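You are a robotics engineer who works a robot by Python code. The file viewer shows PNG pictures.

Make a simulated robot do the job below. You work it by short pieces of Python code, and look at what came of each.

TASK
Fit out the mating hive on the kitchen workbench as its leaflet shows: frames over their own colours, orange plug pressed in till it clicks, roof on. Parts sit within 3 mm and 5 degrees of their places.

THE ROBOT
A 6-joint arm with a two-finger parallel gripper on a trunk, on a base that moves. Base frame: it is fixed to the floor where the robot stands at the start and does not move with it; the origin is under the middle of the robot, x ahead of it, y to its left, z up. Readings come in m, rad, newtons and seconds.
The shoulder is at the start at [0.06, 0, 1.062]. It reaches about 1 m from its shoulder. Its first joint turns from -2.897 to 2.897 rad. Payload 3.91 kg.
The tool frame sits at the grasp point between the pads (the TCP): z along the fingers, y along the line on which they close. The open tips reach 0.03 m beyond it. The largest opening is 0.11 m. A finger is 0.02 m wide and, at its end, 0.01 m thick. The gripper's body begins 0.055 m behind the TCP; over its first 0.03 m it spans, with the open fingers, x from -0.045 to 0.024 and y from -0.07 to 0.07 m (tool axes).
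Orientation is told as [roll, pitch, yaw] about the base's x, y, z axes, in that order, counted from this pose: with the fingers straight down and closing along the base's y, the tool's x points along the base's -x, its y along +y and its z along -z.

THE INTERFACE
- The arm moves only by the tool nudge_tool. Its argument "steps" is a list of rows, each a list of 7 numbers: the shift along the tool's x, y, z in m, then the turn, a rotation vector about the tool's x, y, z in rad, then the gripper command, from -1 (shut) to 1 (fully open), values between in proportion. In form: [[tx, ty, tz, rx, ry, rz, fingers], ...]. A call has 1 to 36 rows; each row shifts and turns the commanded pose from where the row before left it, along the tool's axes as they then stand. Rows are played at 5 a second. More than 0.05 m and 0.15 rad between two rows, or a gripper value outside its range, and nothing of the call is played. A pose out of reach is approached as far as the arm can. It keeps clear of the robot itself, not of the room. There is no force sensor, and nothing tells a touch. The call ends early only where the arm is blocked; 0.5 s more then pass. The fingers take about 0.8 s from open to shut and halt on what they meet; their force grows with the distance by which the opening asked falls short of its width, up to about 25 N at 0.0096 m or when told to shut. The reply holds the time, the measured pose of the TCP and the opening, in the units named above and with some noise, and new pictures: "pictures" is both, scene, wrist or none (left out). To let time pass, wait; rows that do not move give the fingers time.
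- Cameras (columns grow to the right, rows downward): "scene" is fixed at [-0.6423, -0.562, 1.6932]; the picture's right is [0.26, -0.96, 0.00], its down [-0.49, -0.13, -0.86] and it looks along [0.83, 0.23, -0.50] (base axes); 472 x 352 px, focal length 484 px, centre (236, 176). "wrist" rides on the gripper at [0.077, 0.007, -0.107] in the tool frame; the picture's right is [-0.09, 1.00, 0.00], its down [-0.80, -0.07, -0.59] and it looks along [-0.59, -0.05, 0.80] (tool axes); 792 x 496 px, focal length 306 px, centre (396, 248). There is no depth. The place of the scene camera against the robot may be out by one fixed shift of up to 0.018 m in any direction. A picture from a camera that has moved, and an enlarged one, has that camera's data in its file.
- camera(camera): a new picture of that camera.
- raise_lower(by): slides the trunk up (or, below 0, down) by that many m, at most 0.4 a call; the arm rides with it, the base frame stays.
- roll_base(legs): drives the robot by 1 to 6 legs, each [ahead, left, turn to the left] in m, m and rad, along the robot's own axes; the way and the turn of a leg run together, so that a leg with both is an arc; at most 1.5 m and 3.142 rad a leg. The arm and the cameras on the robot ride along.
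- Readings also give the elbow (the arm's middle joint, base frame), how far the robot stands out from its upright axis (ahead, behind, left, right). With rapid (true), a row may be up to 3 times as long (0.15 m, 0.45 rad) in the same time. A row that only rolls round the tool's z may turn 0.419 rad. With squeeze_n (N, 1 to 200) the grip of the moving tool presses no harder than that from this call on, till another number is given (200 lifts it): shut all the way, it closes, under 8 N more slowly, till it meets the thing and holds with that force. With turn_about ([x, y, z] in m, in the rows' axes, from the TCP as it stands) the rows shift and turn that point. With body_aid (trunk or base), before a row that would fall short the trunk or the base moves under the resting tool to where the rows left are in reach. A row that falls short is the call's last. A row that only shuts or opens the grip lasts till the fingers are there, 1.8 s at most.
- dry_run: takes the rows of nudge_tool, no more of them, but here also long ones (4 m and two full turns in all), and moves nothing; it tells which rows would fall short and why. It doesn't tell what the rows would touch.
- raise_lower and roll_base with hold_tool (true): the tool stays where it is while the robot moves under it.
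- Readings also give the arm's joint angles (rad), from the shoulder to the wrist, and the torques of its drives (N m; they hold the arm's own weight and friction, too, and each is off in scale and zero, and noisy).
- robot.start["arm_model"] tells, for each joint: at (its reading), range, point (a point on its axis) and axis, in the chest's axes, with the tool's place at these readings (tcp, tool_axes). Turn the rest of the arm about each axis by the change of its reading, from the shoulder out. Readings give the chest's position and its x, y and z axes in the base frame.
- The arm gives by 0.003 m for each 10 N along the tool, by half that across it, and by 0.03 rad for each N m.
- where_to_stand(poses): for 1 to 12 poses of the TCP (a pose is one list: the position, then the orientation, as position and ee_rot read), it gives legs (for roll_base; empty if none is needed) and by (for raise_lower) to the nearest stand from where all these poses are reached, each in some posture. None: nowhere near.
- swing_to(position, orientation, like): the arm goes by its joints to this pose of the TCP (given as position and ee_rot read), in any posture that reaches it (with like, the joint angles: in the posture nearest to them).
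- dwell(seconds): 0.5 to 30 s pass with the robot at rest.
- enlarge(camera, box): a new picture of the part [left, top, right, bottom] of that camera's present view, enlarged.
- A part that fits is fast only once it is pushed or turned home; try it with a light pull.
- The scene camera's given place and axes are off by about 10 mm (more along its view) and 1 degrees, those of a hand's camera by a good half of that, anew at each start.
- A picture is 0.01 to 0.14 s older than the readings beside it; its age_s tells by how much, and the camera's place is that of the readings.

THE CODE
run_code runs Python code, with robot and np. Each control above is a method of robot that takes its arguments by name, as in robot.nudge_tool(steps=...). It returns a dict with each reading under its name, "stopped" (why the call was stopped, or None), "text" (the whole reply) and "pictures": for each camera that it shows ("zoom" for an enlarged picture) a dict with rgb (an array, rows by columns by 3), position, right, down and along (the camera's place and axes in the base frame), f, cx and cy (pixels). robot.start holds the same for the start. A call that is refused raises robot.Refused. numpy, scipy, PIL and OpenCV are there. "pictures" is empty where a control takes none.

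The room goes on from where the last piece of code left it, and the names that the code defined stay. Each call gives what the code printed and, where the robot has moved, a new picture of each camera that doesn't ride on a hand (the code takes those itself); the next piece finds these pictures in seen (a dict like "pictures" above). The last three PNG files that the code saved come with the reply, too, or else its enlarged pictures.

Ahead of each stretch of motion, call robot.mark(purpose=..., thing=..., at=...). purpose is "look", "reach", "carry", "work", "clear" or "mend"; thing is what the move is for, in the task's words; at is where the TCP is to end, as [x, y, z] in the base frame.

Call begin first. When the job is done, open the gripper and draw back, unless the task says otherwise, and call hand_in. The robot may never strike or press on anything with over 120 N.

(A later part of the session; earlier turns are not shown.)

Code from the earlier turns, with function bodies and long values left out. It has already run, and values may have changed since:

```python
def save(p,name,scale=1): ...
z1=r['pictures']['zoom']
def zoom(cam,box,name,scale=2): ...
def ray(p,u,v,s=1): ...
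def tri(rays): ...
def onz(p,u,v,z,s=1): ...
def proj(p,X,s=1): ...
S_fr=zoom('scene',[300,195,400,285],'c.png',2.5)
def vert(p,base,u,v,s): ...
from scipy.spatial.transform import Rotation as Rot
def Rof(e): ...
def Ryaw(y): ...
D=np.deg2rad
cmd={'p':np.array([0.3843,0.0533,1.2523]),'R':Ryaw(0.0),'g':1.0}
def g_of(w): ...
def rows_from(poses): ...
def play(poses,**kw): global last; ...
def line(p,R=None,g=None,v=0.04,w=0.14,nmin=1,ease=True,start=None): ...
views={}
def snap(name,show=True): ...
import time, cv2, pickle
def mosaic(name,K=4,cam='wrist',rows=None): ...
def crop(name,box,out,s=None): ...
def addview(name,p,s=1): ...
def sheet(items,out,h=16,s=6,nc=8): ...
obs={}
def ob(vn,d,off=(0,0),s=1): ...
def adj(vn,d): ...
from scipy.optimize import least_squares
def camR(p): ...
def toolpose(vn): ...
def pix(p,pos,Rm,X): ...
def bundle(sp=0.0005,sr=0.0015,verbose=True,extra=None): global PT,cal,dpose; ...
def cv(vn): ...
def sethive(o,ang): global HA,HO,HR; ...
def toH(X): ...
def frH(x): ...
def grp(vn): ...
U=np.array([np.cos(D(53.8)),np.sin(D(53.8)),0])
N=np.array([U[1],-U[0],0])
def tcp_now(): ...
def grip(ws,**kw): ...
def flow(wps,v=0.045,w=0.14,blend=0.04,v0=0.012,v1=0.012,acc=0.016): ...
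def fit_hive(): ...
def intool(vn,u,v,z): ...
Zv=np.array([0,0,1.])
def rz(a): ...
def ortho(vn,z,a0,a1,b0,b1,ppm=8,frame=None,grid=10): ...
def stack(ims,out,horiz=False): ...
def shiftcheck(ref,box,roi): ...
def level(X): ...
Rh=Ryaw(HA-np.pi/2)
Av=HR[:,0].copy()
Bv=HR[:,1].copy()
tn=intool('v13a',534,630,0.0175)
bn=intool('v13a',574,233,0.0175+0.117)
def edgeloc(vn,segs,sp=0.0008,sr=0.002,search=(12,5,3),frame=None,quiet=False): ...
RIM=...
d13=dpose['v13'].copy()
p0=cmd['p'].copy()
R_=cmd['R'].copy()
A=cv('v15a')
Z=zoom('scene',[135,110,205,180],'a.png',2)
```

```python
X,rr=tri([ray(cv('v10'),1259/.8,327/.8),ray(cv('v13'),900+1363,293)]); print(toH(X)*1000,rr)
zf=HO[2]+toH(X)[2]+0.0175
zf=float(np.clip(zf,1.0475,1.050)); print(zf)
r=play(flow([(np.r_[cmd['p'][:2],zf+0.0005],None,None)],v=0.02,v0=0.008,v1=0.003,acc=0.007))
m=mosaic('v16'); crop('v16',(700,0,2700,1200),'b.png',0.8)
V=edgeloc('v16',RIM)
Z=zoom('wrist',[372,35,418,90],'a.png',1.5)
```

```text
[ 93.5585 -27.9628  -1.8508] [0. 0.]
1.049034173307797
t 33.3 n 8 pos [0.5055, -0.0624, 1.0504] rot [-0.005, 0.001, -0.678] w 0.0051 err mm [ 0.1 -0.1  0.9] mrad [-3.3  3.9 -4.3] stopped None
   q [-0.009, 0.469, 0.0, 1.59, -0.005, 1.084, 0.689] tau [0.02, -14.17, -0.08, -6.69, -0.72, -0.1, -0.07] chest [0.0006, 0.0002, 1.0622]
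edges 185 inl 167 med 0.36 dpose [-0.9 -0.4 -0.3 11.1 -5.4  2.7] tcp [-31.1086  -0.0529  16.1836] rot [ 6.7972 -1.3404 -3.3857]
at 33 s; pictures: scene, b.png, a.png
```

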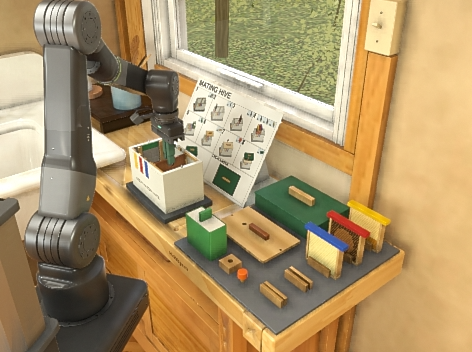

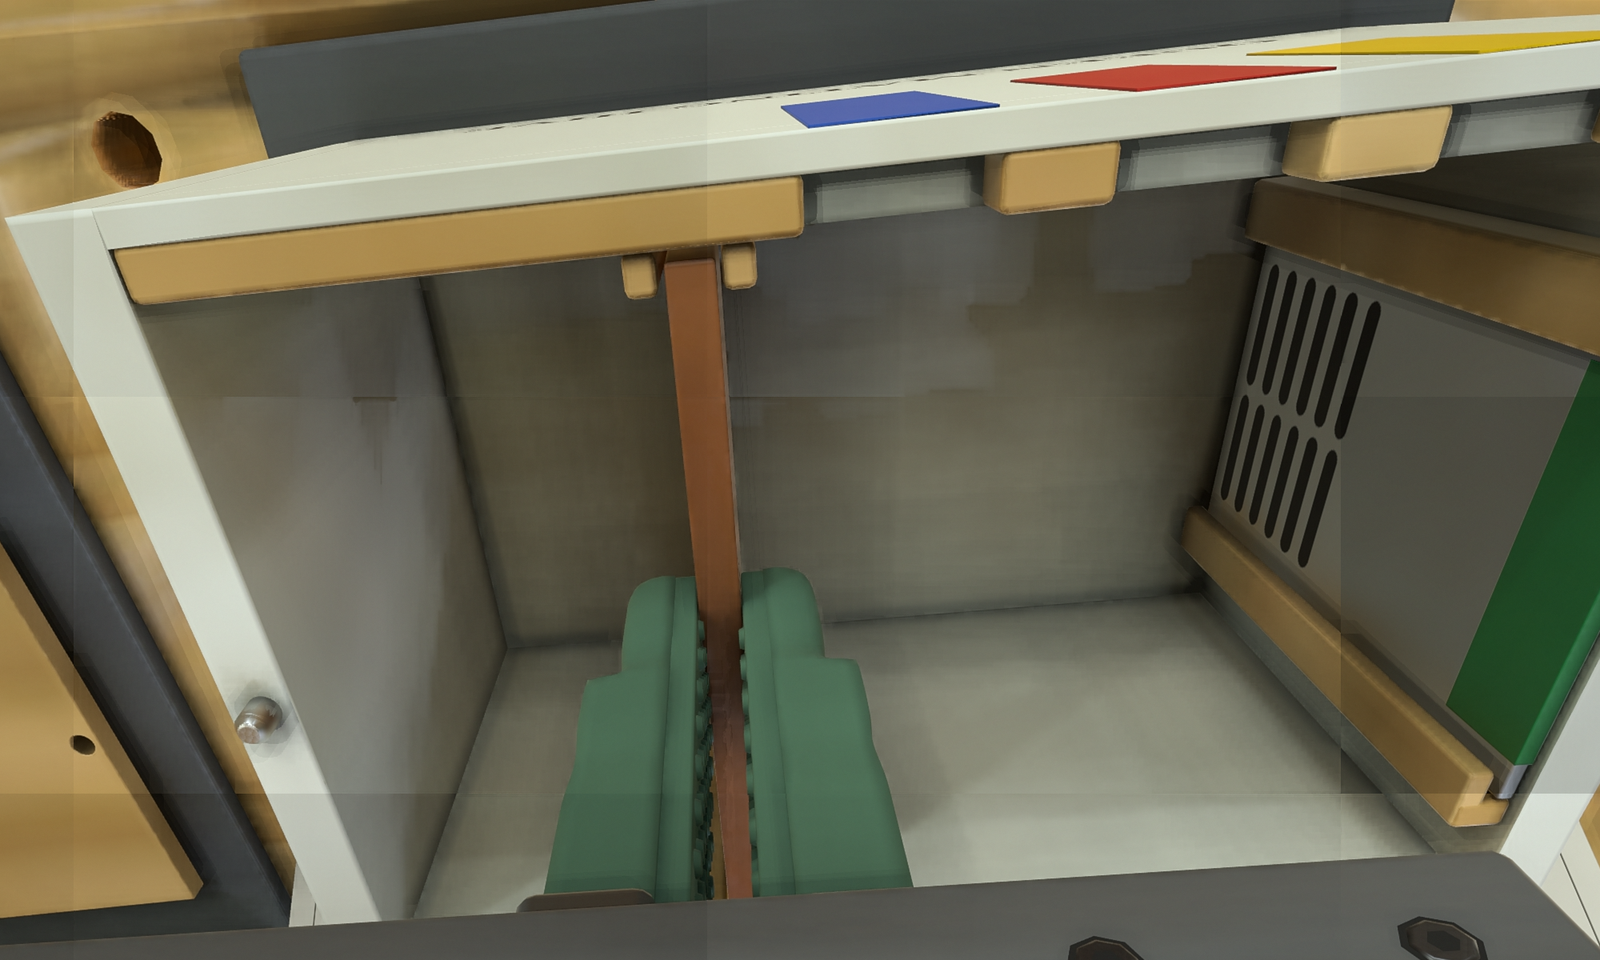

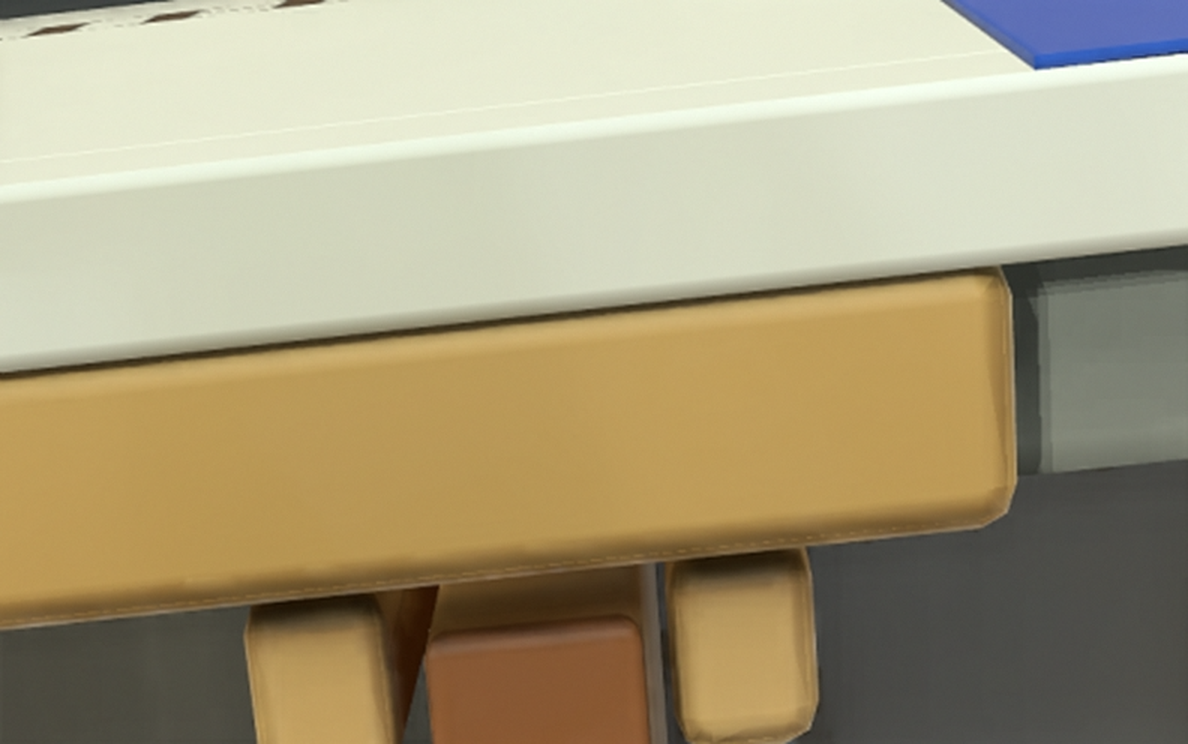

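```python
ob('v11',{'blRF':(989,813),'blRB':(1085,807),'blLF':(1150,113),'blLB':(1307,97),'rdRF':(1393,788),'rdRB':(1494,781)},(800,0),0.75)
ob('v3',{'blLF':(1665,66),'blLB':(1755,59),'rdRF':(1736,517),'rdRB':(1803,513)},s=0.6)
sheet([(k,v,*uv) for (k,v),uv in obs.items() if k[:2] in('bl','rd') and k[:3]!='blk' and v!='v1'],'a.png',h=20,s=5,nc=6)
```

```text
at 33 s; pictures: a.png
```

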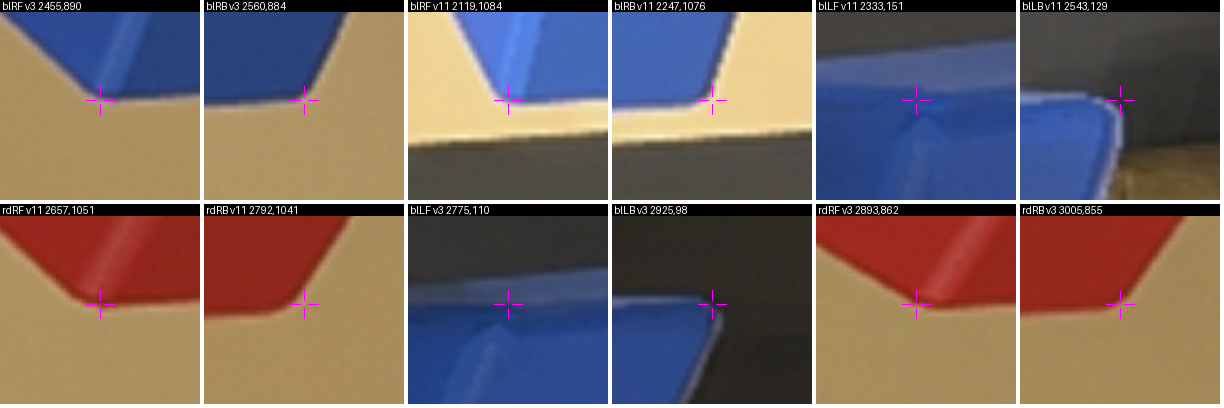

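```python
adj('v11',dict(blRF=(-1,.5),blRB=(-1,1),blLF=(3,-1),blLB=(2,0),rdRF=(-3,1),rdRB=(-3,2)))
adj('v3',dict(blLF=(0,0),blLB=(3,-1),rdRF=(0,1),rdRB=(-1,1)))
bundle(sp=0.0008,sr=0.002,verbose=False,extra=level); print({g:np.round(d*1000,1) for g,d in dpose.items()}); fit_hive()
Rh=Ryaw(HA-np.pi/2); Av=HR[:,0].copy();Bv=HR[:,1].copy()
for k in ['blRF','blRB','blLF','blLB','rdRF','rdRB']: print(k,PT[k])
bc=np.mean([PT[k] for k in ['blRF','blRB','blLF','blLB']],0); d=(PT['blLF']+PT['blLB']-PT['blRF']-PT['blRB'])/2; print(bc,np.linalg.norm(d),np.degrees(np.arctan2(d[1],d[0])),np.linalg.norm(PT['blRF']-PT['blRB']))
print((PT['rdRF']-PT['blRF'])@np.c_[U,N])
for nm,q in (('blue',[(150,292),(203,263),(576,495),(524,526)]),('red',[(366,177),(416,150),(789,366),(740,395)]),('yellow',[(568,71),(615,45),(990,245),(941,273)])):
    c=np.mean([onz(S_fr,*x,1.001,2.5) for x in q],0); print(nm,c,(c-bc)@np.c_[U,N])
```

```text
cam corr [-5.1956 -3.3602 -0.4233 -8.9474 -1.1688  0.0324] sd [0.4288 0.1779 1.0548 1.8971 1.1101 0.6062]
{'v0': array([-0. ,  0.4,  0.9, -0.9,  0.1,  0.3]), 'v1': array([-0.1, -0.2,  0.1,  0.1,  0.7, -0.4]), 'v10': array([-0.1, -1.3,  0.1, -0.4, -0.3, -0.1]), 'v11': array([-0.3,  0.6,  0.3,  0.1,  0.4,  0. ]), 'v13': array([-0.7,  0.3, -0.2,  0.2,  0.5,  0.9]), 'v2': array([ 0.3, -0.1,  0.5, -0.2, -1.3,  0. ]), 'v3': array([ 0.1, -1. , -0.7, -0. ,  0.2, -0.9]), 'v4': array([-0. ,  0.6, -0.4,  0.1, -0. , -0.1]), 'v6': array([ 0.9,  0.3, -0.4,  0.1, -1. ,  1.8])}
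hive [ 0.5242 -0.0393  1.0333] 51.343043778168855 51.3362000988687
blRF [ 0.2574 -0.5785  0.9967]
blRB [ 0.2729 -0.59    0.9967]
blLF [ 0.3281 -0.4814  0.9972]
blLB [ 0.3436 -0.493   0.9969]
rdRF [ 0.3218 -0.6264  0.9961]
rdRB [ 0.3374 -0.6373  0.9966]
[ 0.3005 -0.5357  0.9969] 0.12004789714395622 53.92840005722033 0.019300906725278087
[-0.0006  0.0803]
blue [ 0.2942 -0.5261  1.001 ] [ 0.004  -0.0108]
red [ 0.3585 -0.5724  1.001 ] [0.0046 0.0685]
yellow [ 0.423  -0.6191  1.001 ] [0.0051 0.1481]
at 33 s; pictures: none, as the robot has not moved
```

```python
robot.mark(purpose='clear',thing='divider (brown board, leaflet step 3)',at=[float(cmd['p'][0]),float(cmd['p'][1]),1.10])
r=play([(cmd['p']-0.0008*Av-0.0007*Zv,cmd['R'],-1),(cmd['p']-0.0008*Av-0.0007*Zv,cmd['R'],g_of(0.016))])
Z=zoom('wrist',[330,35,470,280],'b.png',1.5)
FC={'blue':bc.copy(),'red':bc+0.080*N,'yellow':bc+0.160*N}
Rp=Ryaw(D(53.9-180))
def reach_frame(nm,vn):
    gp=FC[nm]+[0,0,0.022]
    robot.mark(purpose='reach',thing=nm+' frame',at=[float(x) for x in gp])
    P=flow([(np.r_[cmd['p'][:2],1.12],None,None),(np.r_[gp[:2],1.105],Rp,g_of(0.036)),(gp,None,None)],blend=0.035,v0=0.010,v1=0.008,acc=0.014)
    r=play(P); m=mosaic(vn); crop(vn,(800,0,3168,1200),'a.png',0.75); return r
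if r['gripper_width']>0.012: r=reach_frame('blue','v17')
```

```text
t 34.1 n 2 pos [0.5044, -0.0635, 1.0484] rot [-0.004, 0.001, -0.669] w 0.0158 err mm [-0.5 -0.6 -0.4] mrad [-2.5  3.3  4.7] stopped None
   q [-0.005, 0.471, 0.0, 1.593, -0.005, 1.079, 0.677] tau [0.14, -14.97, 0.11, -6.73, -0.92, 0.13, -0.05] chest [0.0008, 0.0002, 1.0621]
t 39.0 n 18 pos [0.3011, -0.5369, 1.0176] rot [0.001, 0.002, -2.202] w 0.0356 err mm [ 0.6 -1.2 -1.3] mrad [ 1.  -2.  -1.1] stopped None
   q [1.037, 0.778, 0.0, 1.169, 0.002, 1.192, 1.164] tau [-0.09, -22.7, 0.18, -7.04, -0.94, -0.02, 0.04] chest [0.0009, -0.0013, 1.0623]
at 39 s; pictures: scene, b.png, a.png
```

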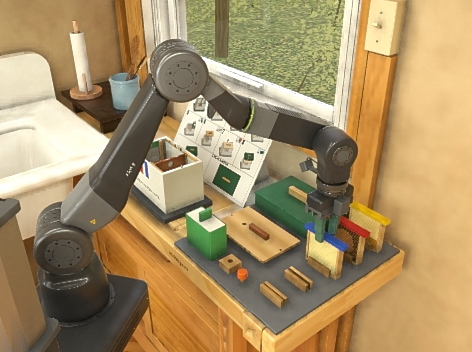

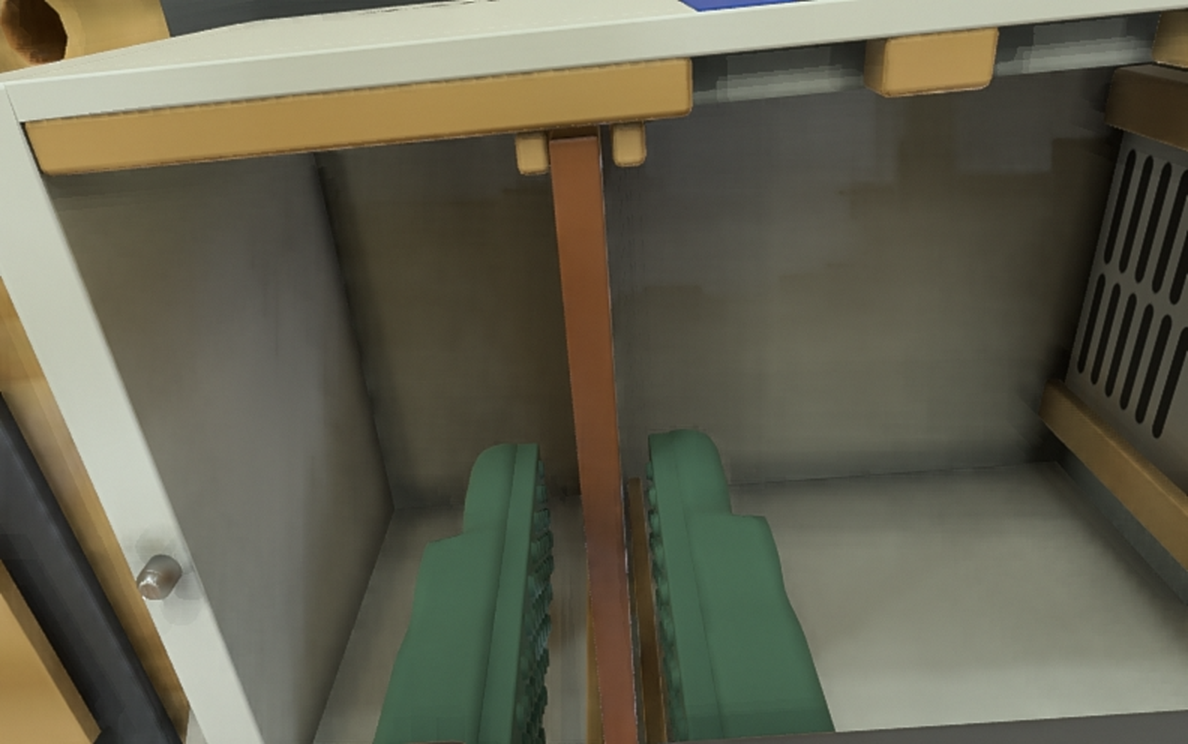

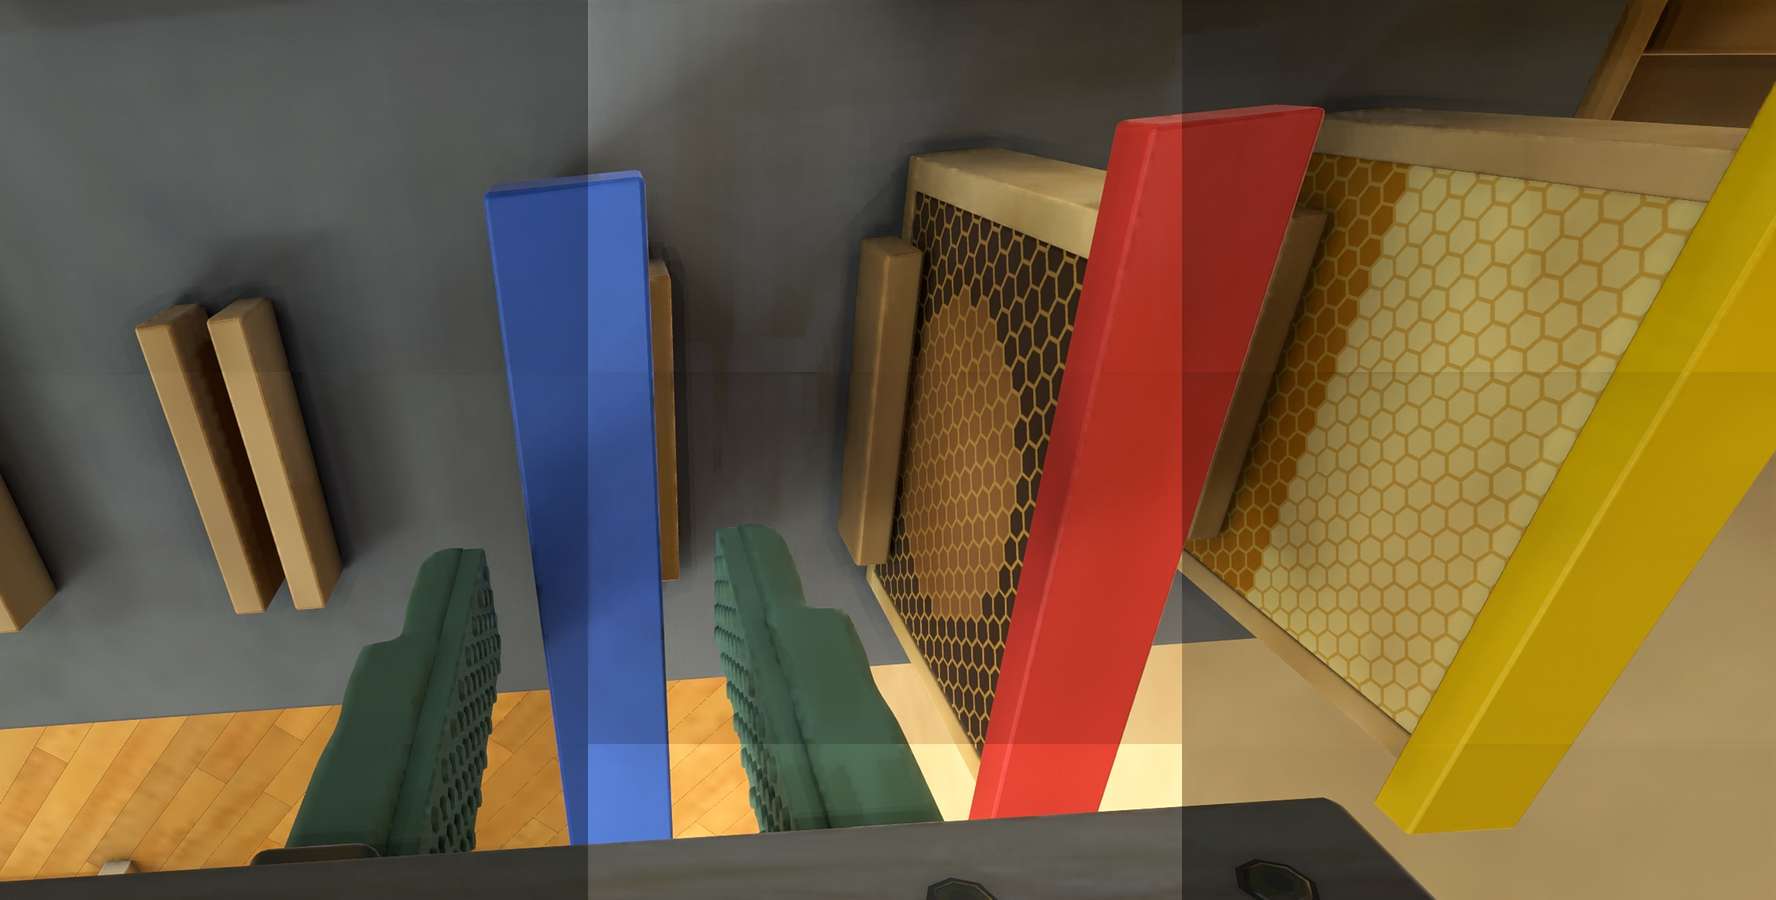

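```python
print('bar near end in tool',intool('v17',800+486/.75,197/.75,0.022)*1000,intool('v17',800+645/.75,179/.75,0.022)*1000)
V=cv('v11'); a=onz(V,800+921/.75,146/.75,0.8962); b=onz(V,800+877/.75,553/.75,0.8962); print('body',np.linalg.norm(a-b),(a-bc)@np.c_[U,N],(b-bc)@np.c_[U,N])
V=cv('v13'); lr=onz(V,1190,842,0.891); ll=onz(V,2367,703,0.891); print(toH(lr)*1000,toH(ll)*1000)
e=(ll-lr)/np.linalg.norm(ll-lr)
off=np.array([0.008,-0.009,-0.004])
o,d=ray(z1,370,112); o=o+off; t=((lr-o)@e)/(d@e); tr=o+t*d; print('leaflet top right',tr,toH(tr)*1000)
o,d=ray(z1,163,18); o=o+off; t=((ll-o)@e)/(d@e); print('top left',toH(o+t*d)*1000)
V=cv('v17'); print('red',[ (onz(V,800+u/.75,v/.75,0.9969)-bc)@np.c_[U,N] for u,v in [(1157,124),(1325,108)]],'yellow',[ (onz(V,800+u/.75,v/.75,0.9969)-bc)@np.c_[U,N] for u,v in [(1409,834),(1518,827)]])
crop('v2',(2300,500,3168,1300),'b.png')
Z=zoom('scene',[290,20,420,260],'c.png',2.5); addview('sw',Z,2.5)
```

```text
bar near end in tool [58.9709 -9.9897 22.    ] [59.149   9.4203 22.    ]
body 0.09850541303367712 [ 0.0492 -0.0089] [-0.0494 -0.0087]
[-194.5458  142.7241 -142.34  ] [ 224.5875  125.4518 -142.34  ]
leaflet top right [ 0.6294 -0.365   1.149 ] [-188.6577  285.6051  115.6521]
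top left [230.798 276.157 112.623]
red [array([0.0592, 0.0718]), array([0.0591, 0.091 ])] yellow [array([-0.0612,  0.1518]), array([-0.0612,  0.1717])]
at 39 s; pictures: b.png, c.png
```

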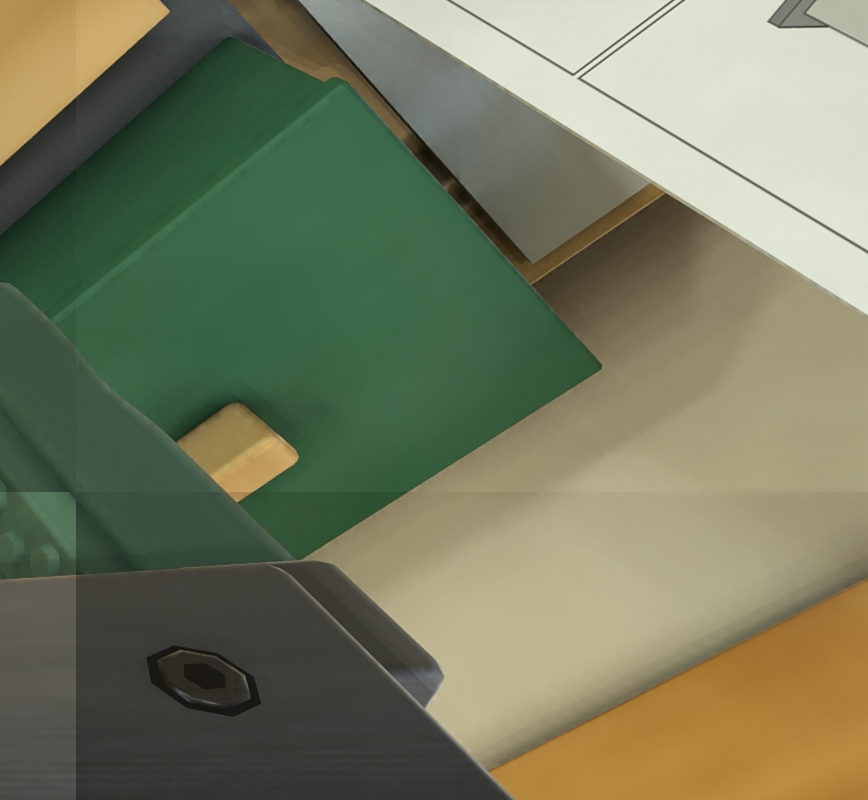

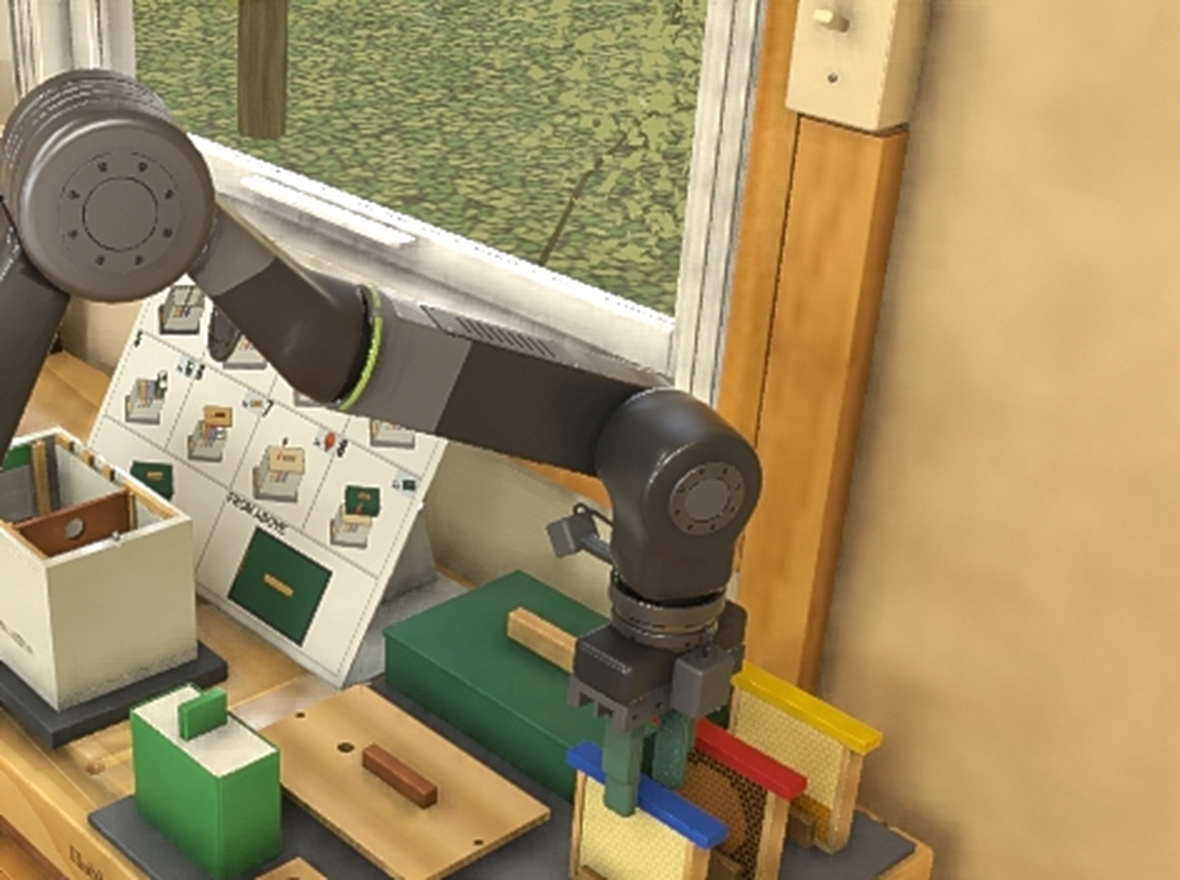

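```python
def plane(V,a,b,off=0):
    o,d1=ray(V,*a); _,d2=ray(V,*b); n=np.cross(d1,d2); return o+off,n/np.linalg.norm(n)
o1,n1=plane(views['sc'],(590,3),(720,65),off)
V=cv('v2')
for q in [(2790,1270),(3168,1078)]:
    o,d=ray(V,*q); X=o+d*((o1-o)@n1)/(d@n1); print('apron',X,(X-bc)@np.c_[U,N])
r=grip([0.022,0.0])
SEAT={'blue':-6.0,'red':27.9,'yellow':61.85}
def carry_frame(nm,vn):
    tgt=frH([SEAT[nm]/1000,0,0]); hov=np.r_[tgt[:2],HO[2]+0.012+0.1227]
    robot.mark(purpose='carry',thing=nm+' frame',at=[float(tgt[0]),float(tgt[1]),float(HO[2]+0.021)])
    P=flow([(np.r_[cmd['p'][:2],1.175],None,None),(np.r_[tgt[:2]-0.02*U[:2],1.195],Rh,None),(hov,None,None)],blend=0.04,v1=0.006,acc=0.014)
    r=play(P); m=mosaic(vn); crop(vn,(800,0,2400,1200),'a.png'); return edgeloc(vn,RIM)
if 0.015<r['gripper_width']<0.022: V=carry_frame('blue','v18')
```

```text
apron [ 0.6089 -0.4958  1.022 ] [0.2143 0.2253]
apron [ 0.6526 -0.4132  1.0293] [0.3068 0.2118]
t 40.2 n 2 pos [0.3, -0.5362, 1.0184] rot [0.0, 0.003, -2.202] w 0.0189 err mm [-0.5 -0.5 -0.5] mrad [ 2.4 -1.8 -1.1] stopped None
   q [1.038, 0.778, 0.0, 1.168, 0.002, 1.196, 1.162] tau [0.18, -22.52, 0.05, -7.35, -0.88, -0.01, -0.02] chest [0.0009, -0.0014, 1.0623]
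t 45.2 n 19 pos [0.5209, -0.0444, 1.1677] rot [0.002, 0.0, -0.676] w 0.0189 err mm [ 0.4 -0.4 -0.3] mrad [ 1.6 -1.3 -1.3] stopped None
   q [-0.045, 0.37, 0.0, 1.361, 0.0, 1.407, 0.723] tau [0.36, -14.94, -0.15, -8.33, -0.96, 0.1, -0.05] chest [0.0004, -0.0004, 1.0627]
edges 251 inl 224 med 0.49 dpose [-0.1 -0.8  0.   0.1  0.6 -0.4] tcp [ -6.6045   0.415  135.2021] rot [ 1.4731 -1.0526 -2.2395]
at 45 s; pictures: scene, a.png
```

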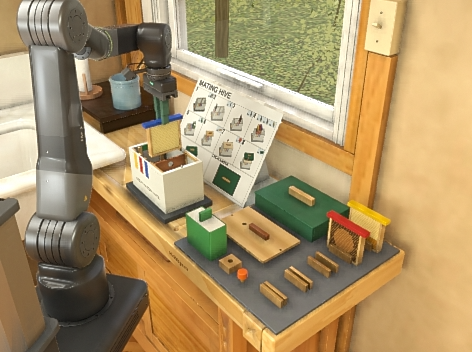

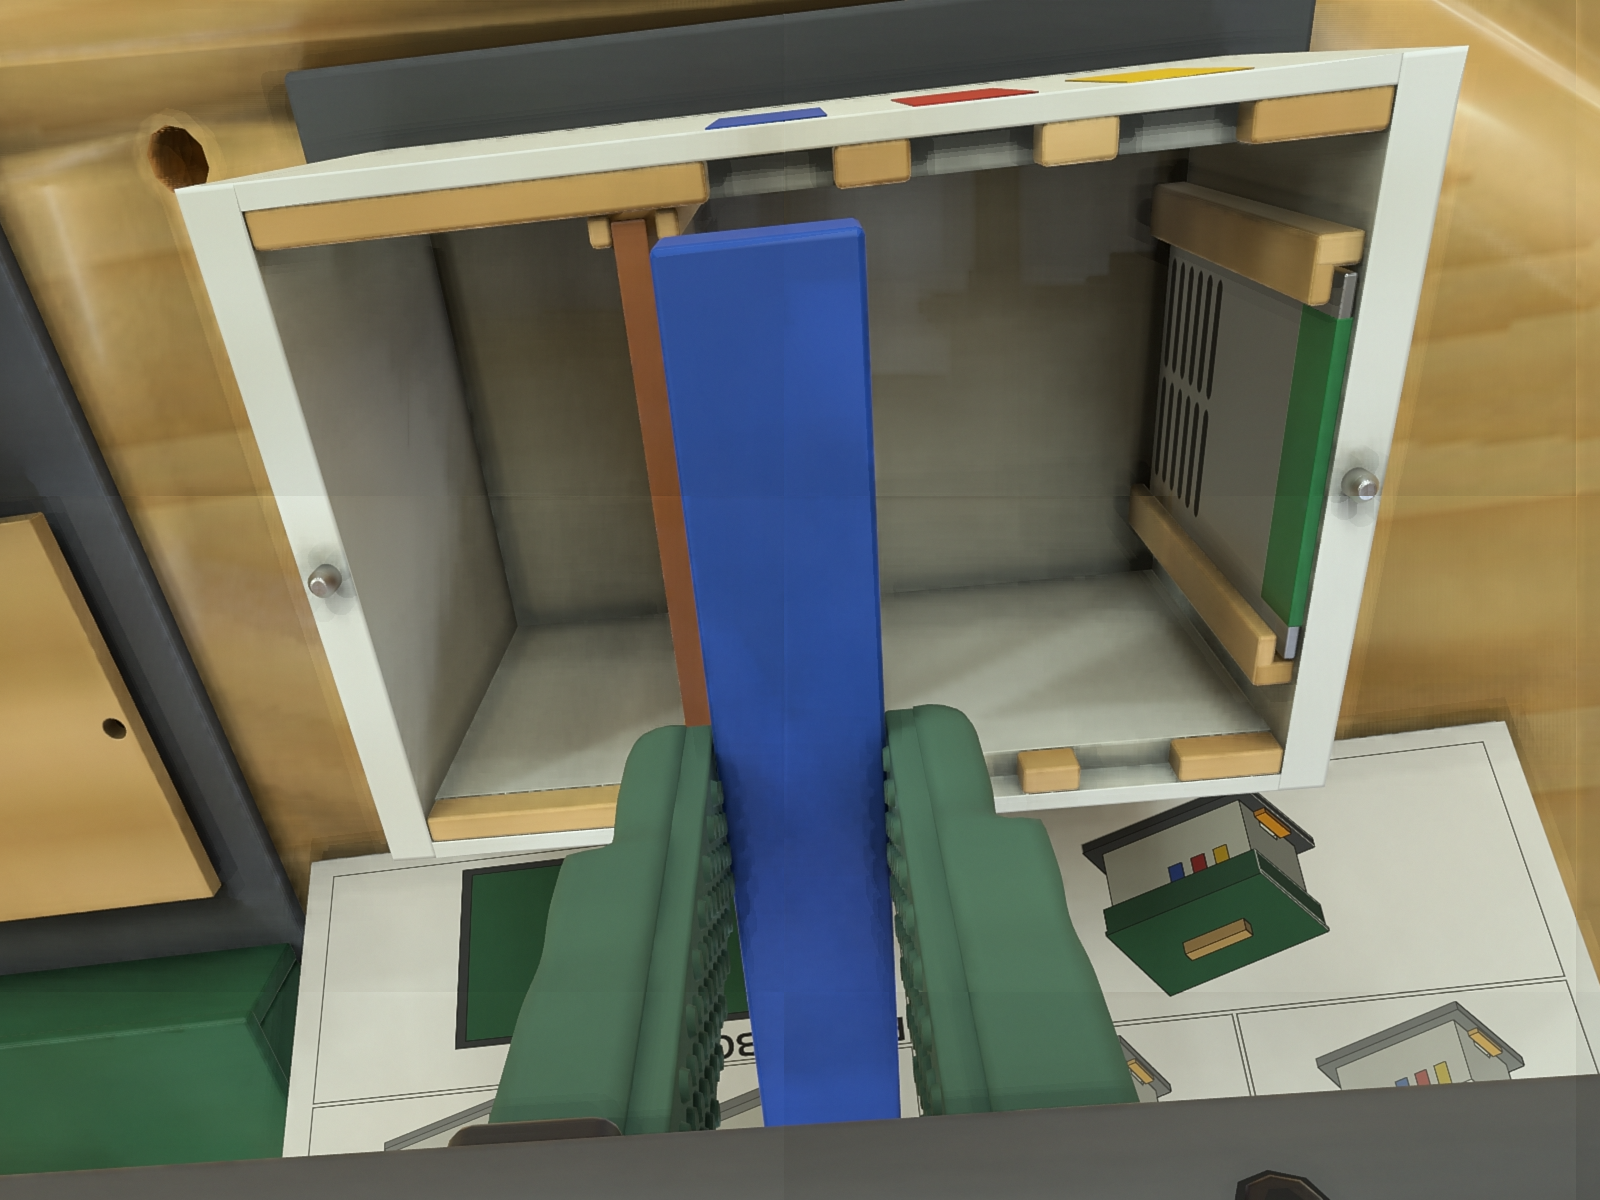

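```python
def bar_in_tool(vn,l,r_,lf,rf,z=0.022):
    a,b,c,d=[intool(vn,*q,z) for q in (l,r_,lf,rf)]
    n=(a+b)/2; f=(c+d)/2; e=(f-n)/np.linalg.norm(f-n); print('near',n*1000,'w',np.linalg.norm(a-b)*1000,np.linalg.norm(c-d)*1000,'far end',(n+e*0.12)*1000); return n,n+e*0.12
bn,bf=bar_in_tool('v18',(1451,257),(1665,234),(1564,1120),(1700,1112))
def lower_frame(nm,V,vn,da=0):
    c=toH(V['tp']+V['tR']@((bn+bf)/2)); e=np.array([SEAT[nm]/1000+da,0])-c[:2]; print('corr',e*1000)
    p=cmd['p']+e[0]*Av+e[1]*Bv; p[2]=HO[2]+0.036
    r=play(flow([(p,None,None)],v=0.025,v0=0.008,v1=0.005,acc=0.009))
    m=mosaic(vn); crop(vn,(700,0,2700,1200),'a.png',0.8)
    V=edgeloc(vn,RIM,search=(14,6,3))
    print('bar near',toH(V['tp']+V['tR']@bn)*1000,'far',toH(V['tp']+V['tR']@bf)*1000)
    Z=zoom('wrist',[345,25,435,85],'b.png',1.5); addview(vn+'a',Z,1.5)
    return V
V=lower_frame('blue',V,'v19',0.0003)
```

```text
near [59.4295  0.1202 22.    ] w 19.53686142352266 19.547712883676965 far end [-60.5704  -0.0421  22.    ]
corr [ 0.8269 -0.9835]
t 47.1 n 7 pos [0.5203, -0.0449, 1.0686] rot [0.002, 0.0, -0.676] w 0.0189 err mm [ 0.1 -2.2 -0.7] mrad [ 1.6 -1.3 -1.3] stopped None
   q [-0.047, 0.468, 0.0, 1.529, 0.0, 1.143, 0.723] tau [0.63, -16.3, -0.03, -7.31, -0.81, 0.13, -0.05] chest [0.0006, -0.0003, 1.0627]
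edges 233 inl 200 med 0.39 dpose [-0.9 -1.6  0.5 11.8 -2.6  0.5] tcp [-7.1478 -0.0325 35.8681] rot [10.9657 -2.7697 -1.7733]
bar near [ -6.6972 -59.564   14.1498] far [-7.0693 60.4341 13.5846]
at 47 s; pictures: scene, a.png, b.png
```

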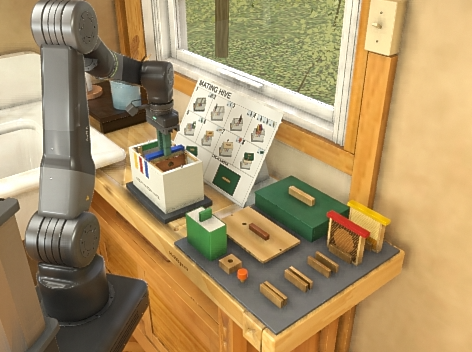

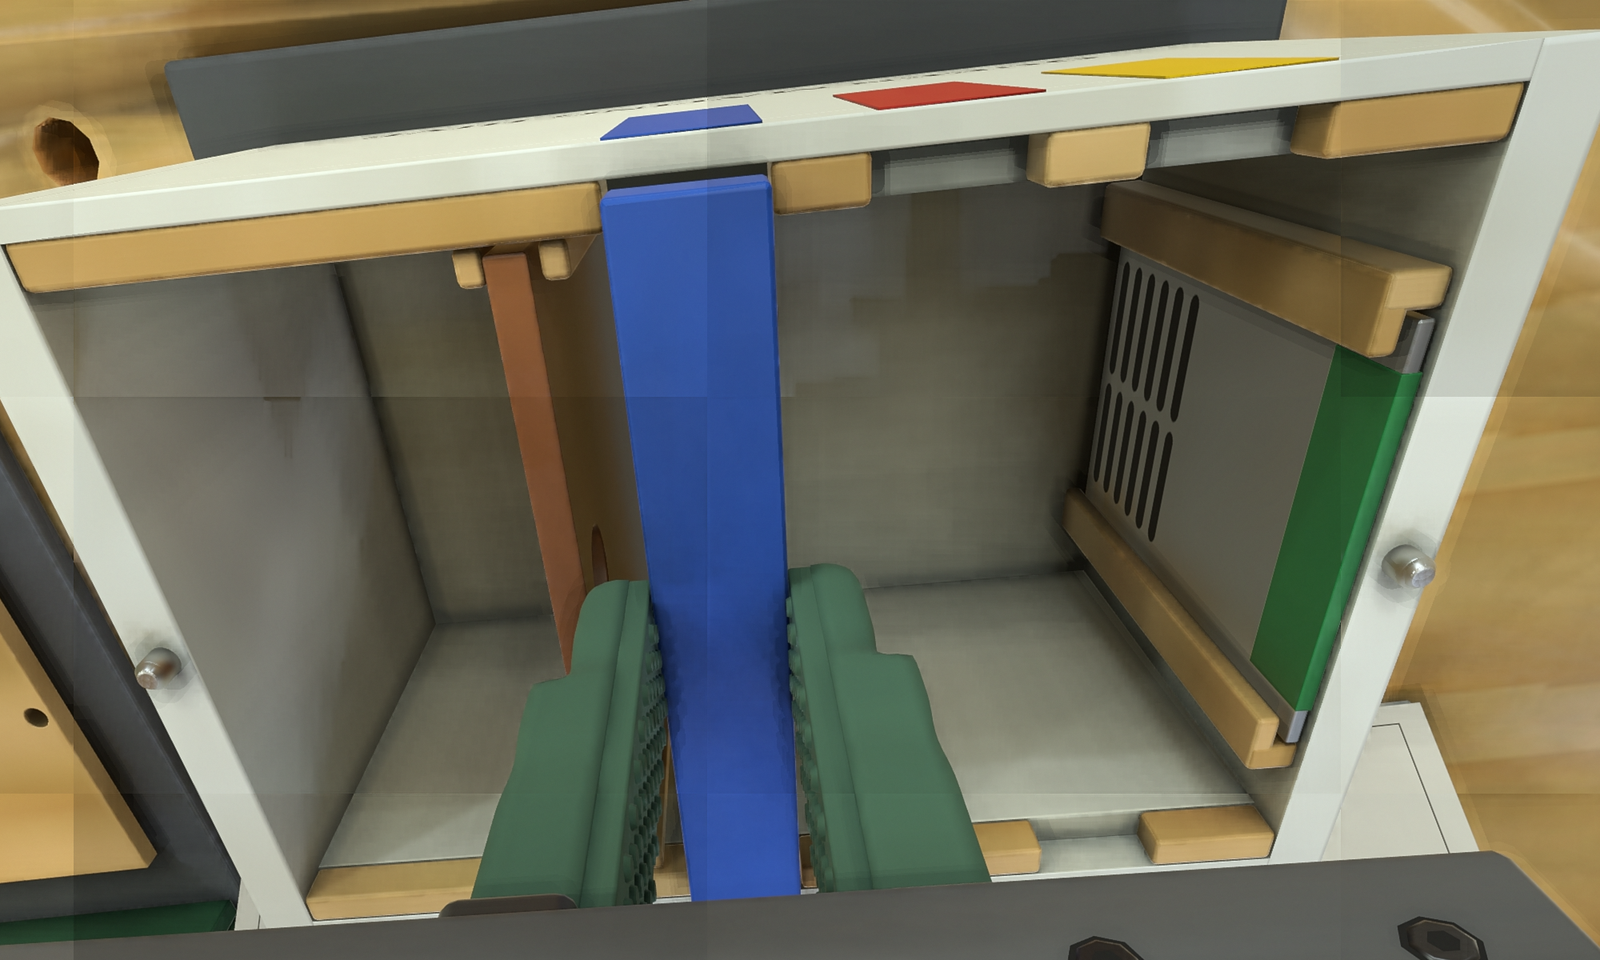

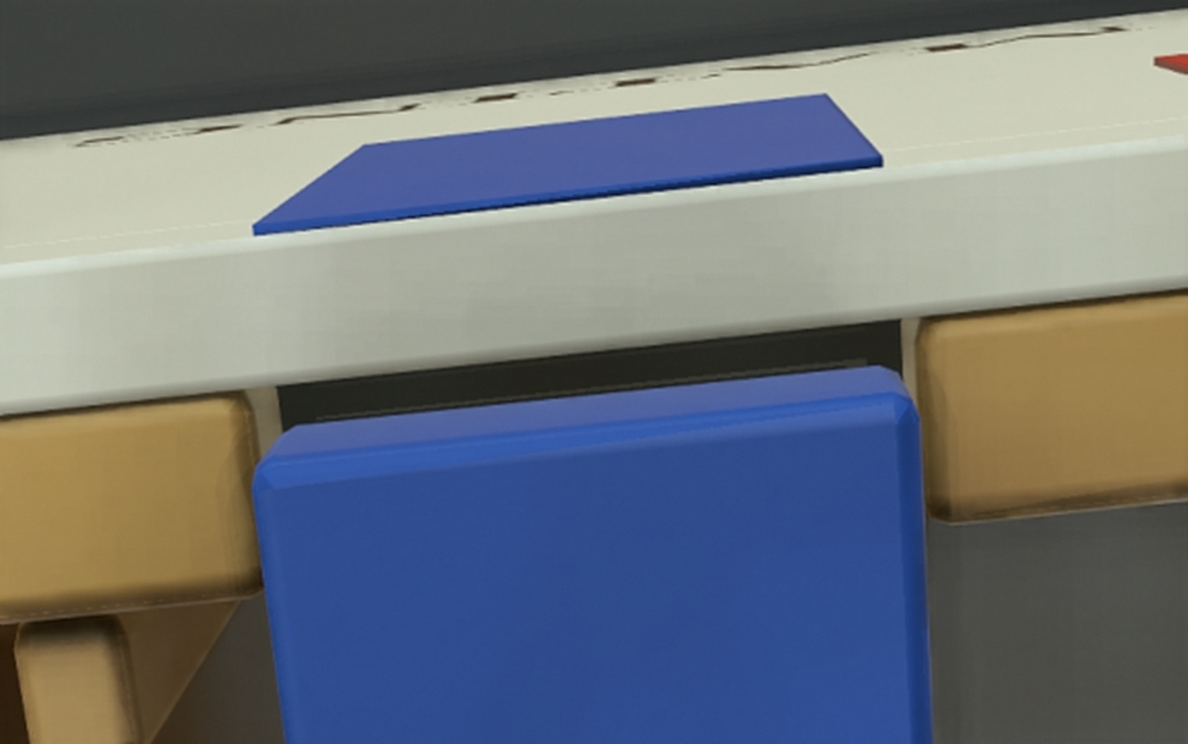

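```python
def gaps(vn,L,R_,Fr):
    dpose[grp(vn)]=np.zeros(6); A=cv(vn)
    l,r_=[toH(onz(A,*q,HO[2]-0.001))*1000 for q in (L,R_)]; f=toH(onz(A,*Fr,HO[2]))*1000
    n=toH(A['tp']+A['tR']@bn)*1000; ff=toH(A['tp']+A['tR']@bf)*1000
    print('seat',l,r_,'front',f,'bar near',n,'far',ff)
    print('need a',(l[0]+r_[0])/2-n[0],' need b',f[1]+1.0-n[1],' far-near a',ff[0]-n[0])
gaps('v19a',(252,450),(920,380),(600,353))
print(intool('v19a',253,478,0.022)*1000,intool('v19a',918,405,0.022)*1000)
stack([ortho('v19',0,-110,110,-70,70,7)],'a.png')
```

```text
seat [-16.2947 -59.3362  -1.    ] [  5.4361 -59.3187  -1.    ] front [ -4.7321 -61.054    0.    ] bar near [ -5.0758 -59.6981  13.2765] far [-5.5089 60.3011 13.3638]
need a -0.3534708140595493  need b -0.3558940343320032  far-near a -0.43304401102984613
[59.6185 -9.7052 22.    ] [59.7349  9.8578 22.    ]
at 47 s; pictures: a.png
```

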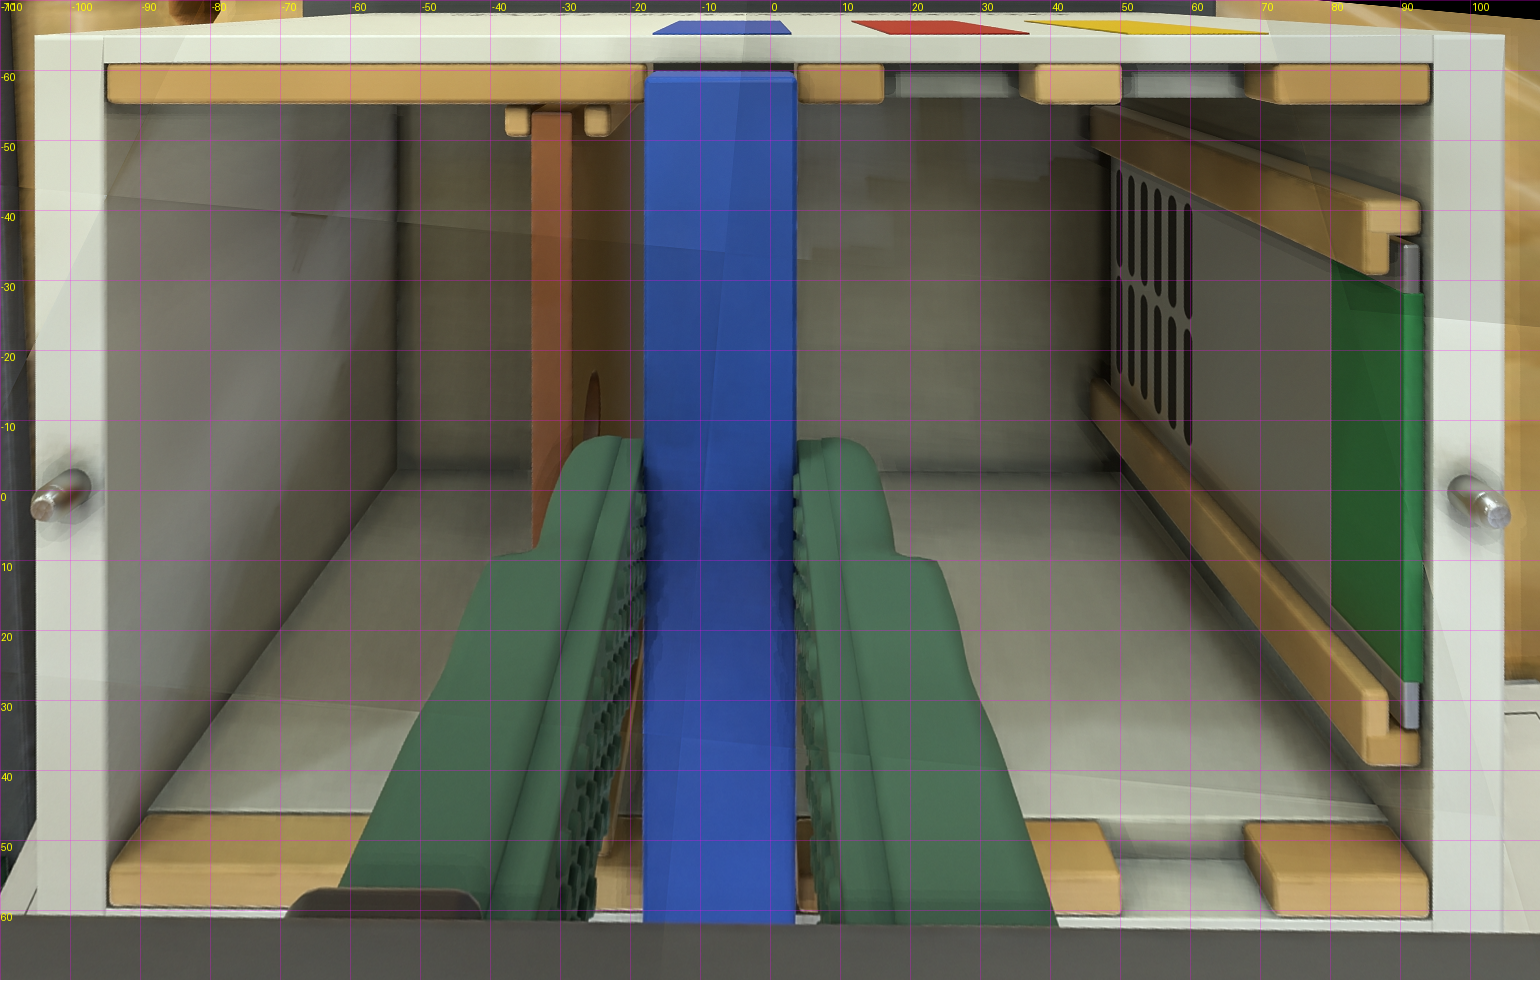

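```python
import re
def grp(vn):
    m=re.match(r'v\d+',vn); return m.group(0) if m else vn
V=cv('v13'); o,d=ray(V,900+975,723); oh=toH(o); dh=d@HR; print('seat z',(oh+dh*(0.055-oh[1])/dh[1])*1000)
p=cmd['p']-0.0003*Bv; p[2]=HO[2]+0.0212
r=play(line(p,v=0.005))
Z=zoom('wrist',[300,25,480,280],'b.png',2); addview('v20a',Z,2)
Z=zoom('scene',[135,110,205,180],'a.png',2)
print(intool('v19a',253,478,0.022)*1000, pix(views['v20a'],cal[0],cal[1],intool('v19a',253,478,0.022)))
```

```text
seat z [ 28.998   55.     -10.5569]
t 48.4 n 4 pos [0.5206, -0.0444, 1.0554] rot [0.002, 0.0, -0.676] w 0.0189 err mm [ 0.6 -1.9  0.9] mrad [ 1.6 -1.3 -1.3] stopped None
   q [-0.045, 0.485, 0.0, 1.546, 0.002, 1.108, 0.723] tau [-0.69, -15.6, 0.05, -6.17, -0.76, -0.1, 0.06] chest [0.0005, -0.0004, 1.0627]
[59.6185 -9.7052 22.    ] [685.0797 150.0385]
at 48 s; pictures: scene, b.png, a.png
```

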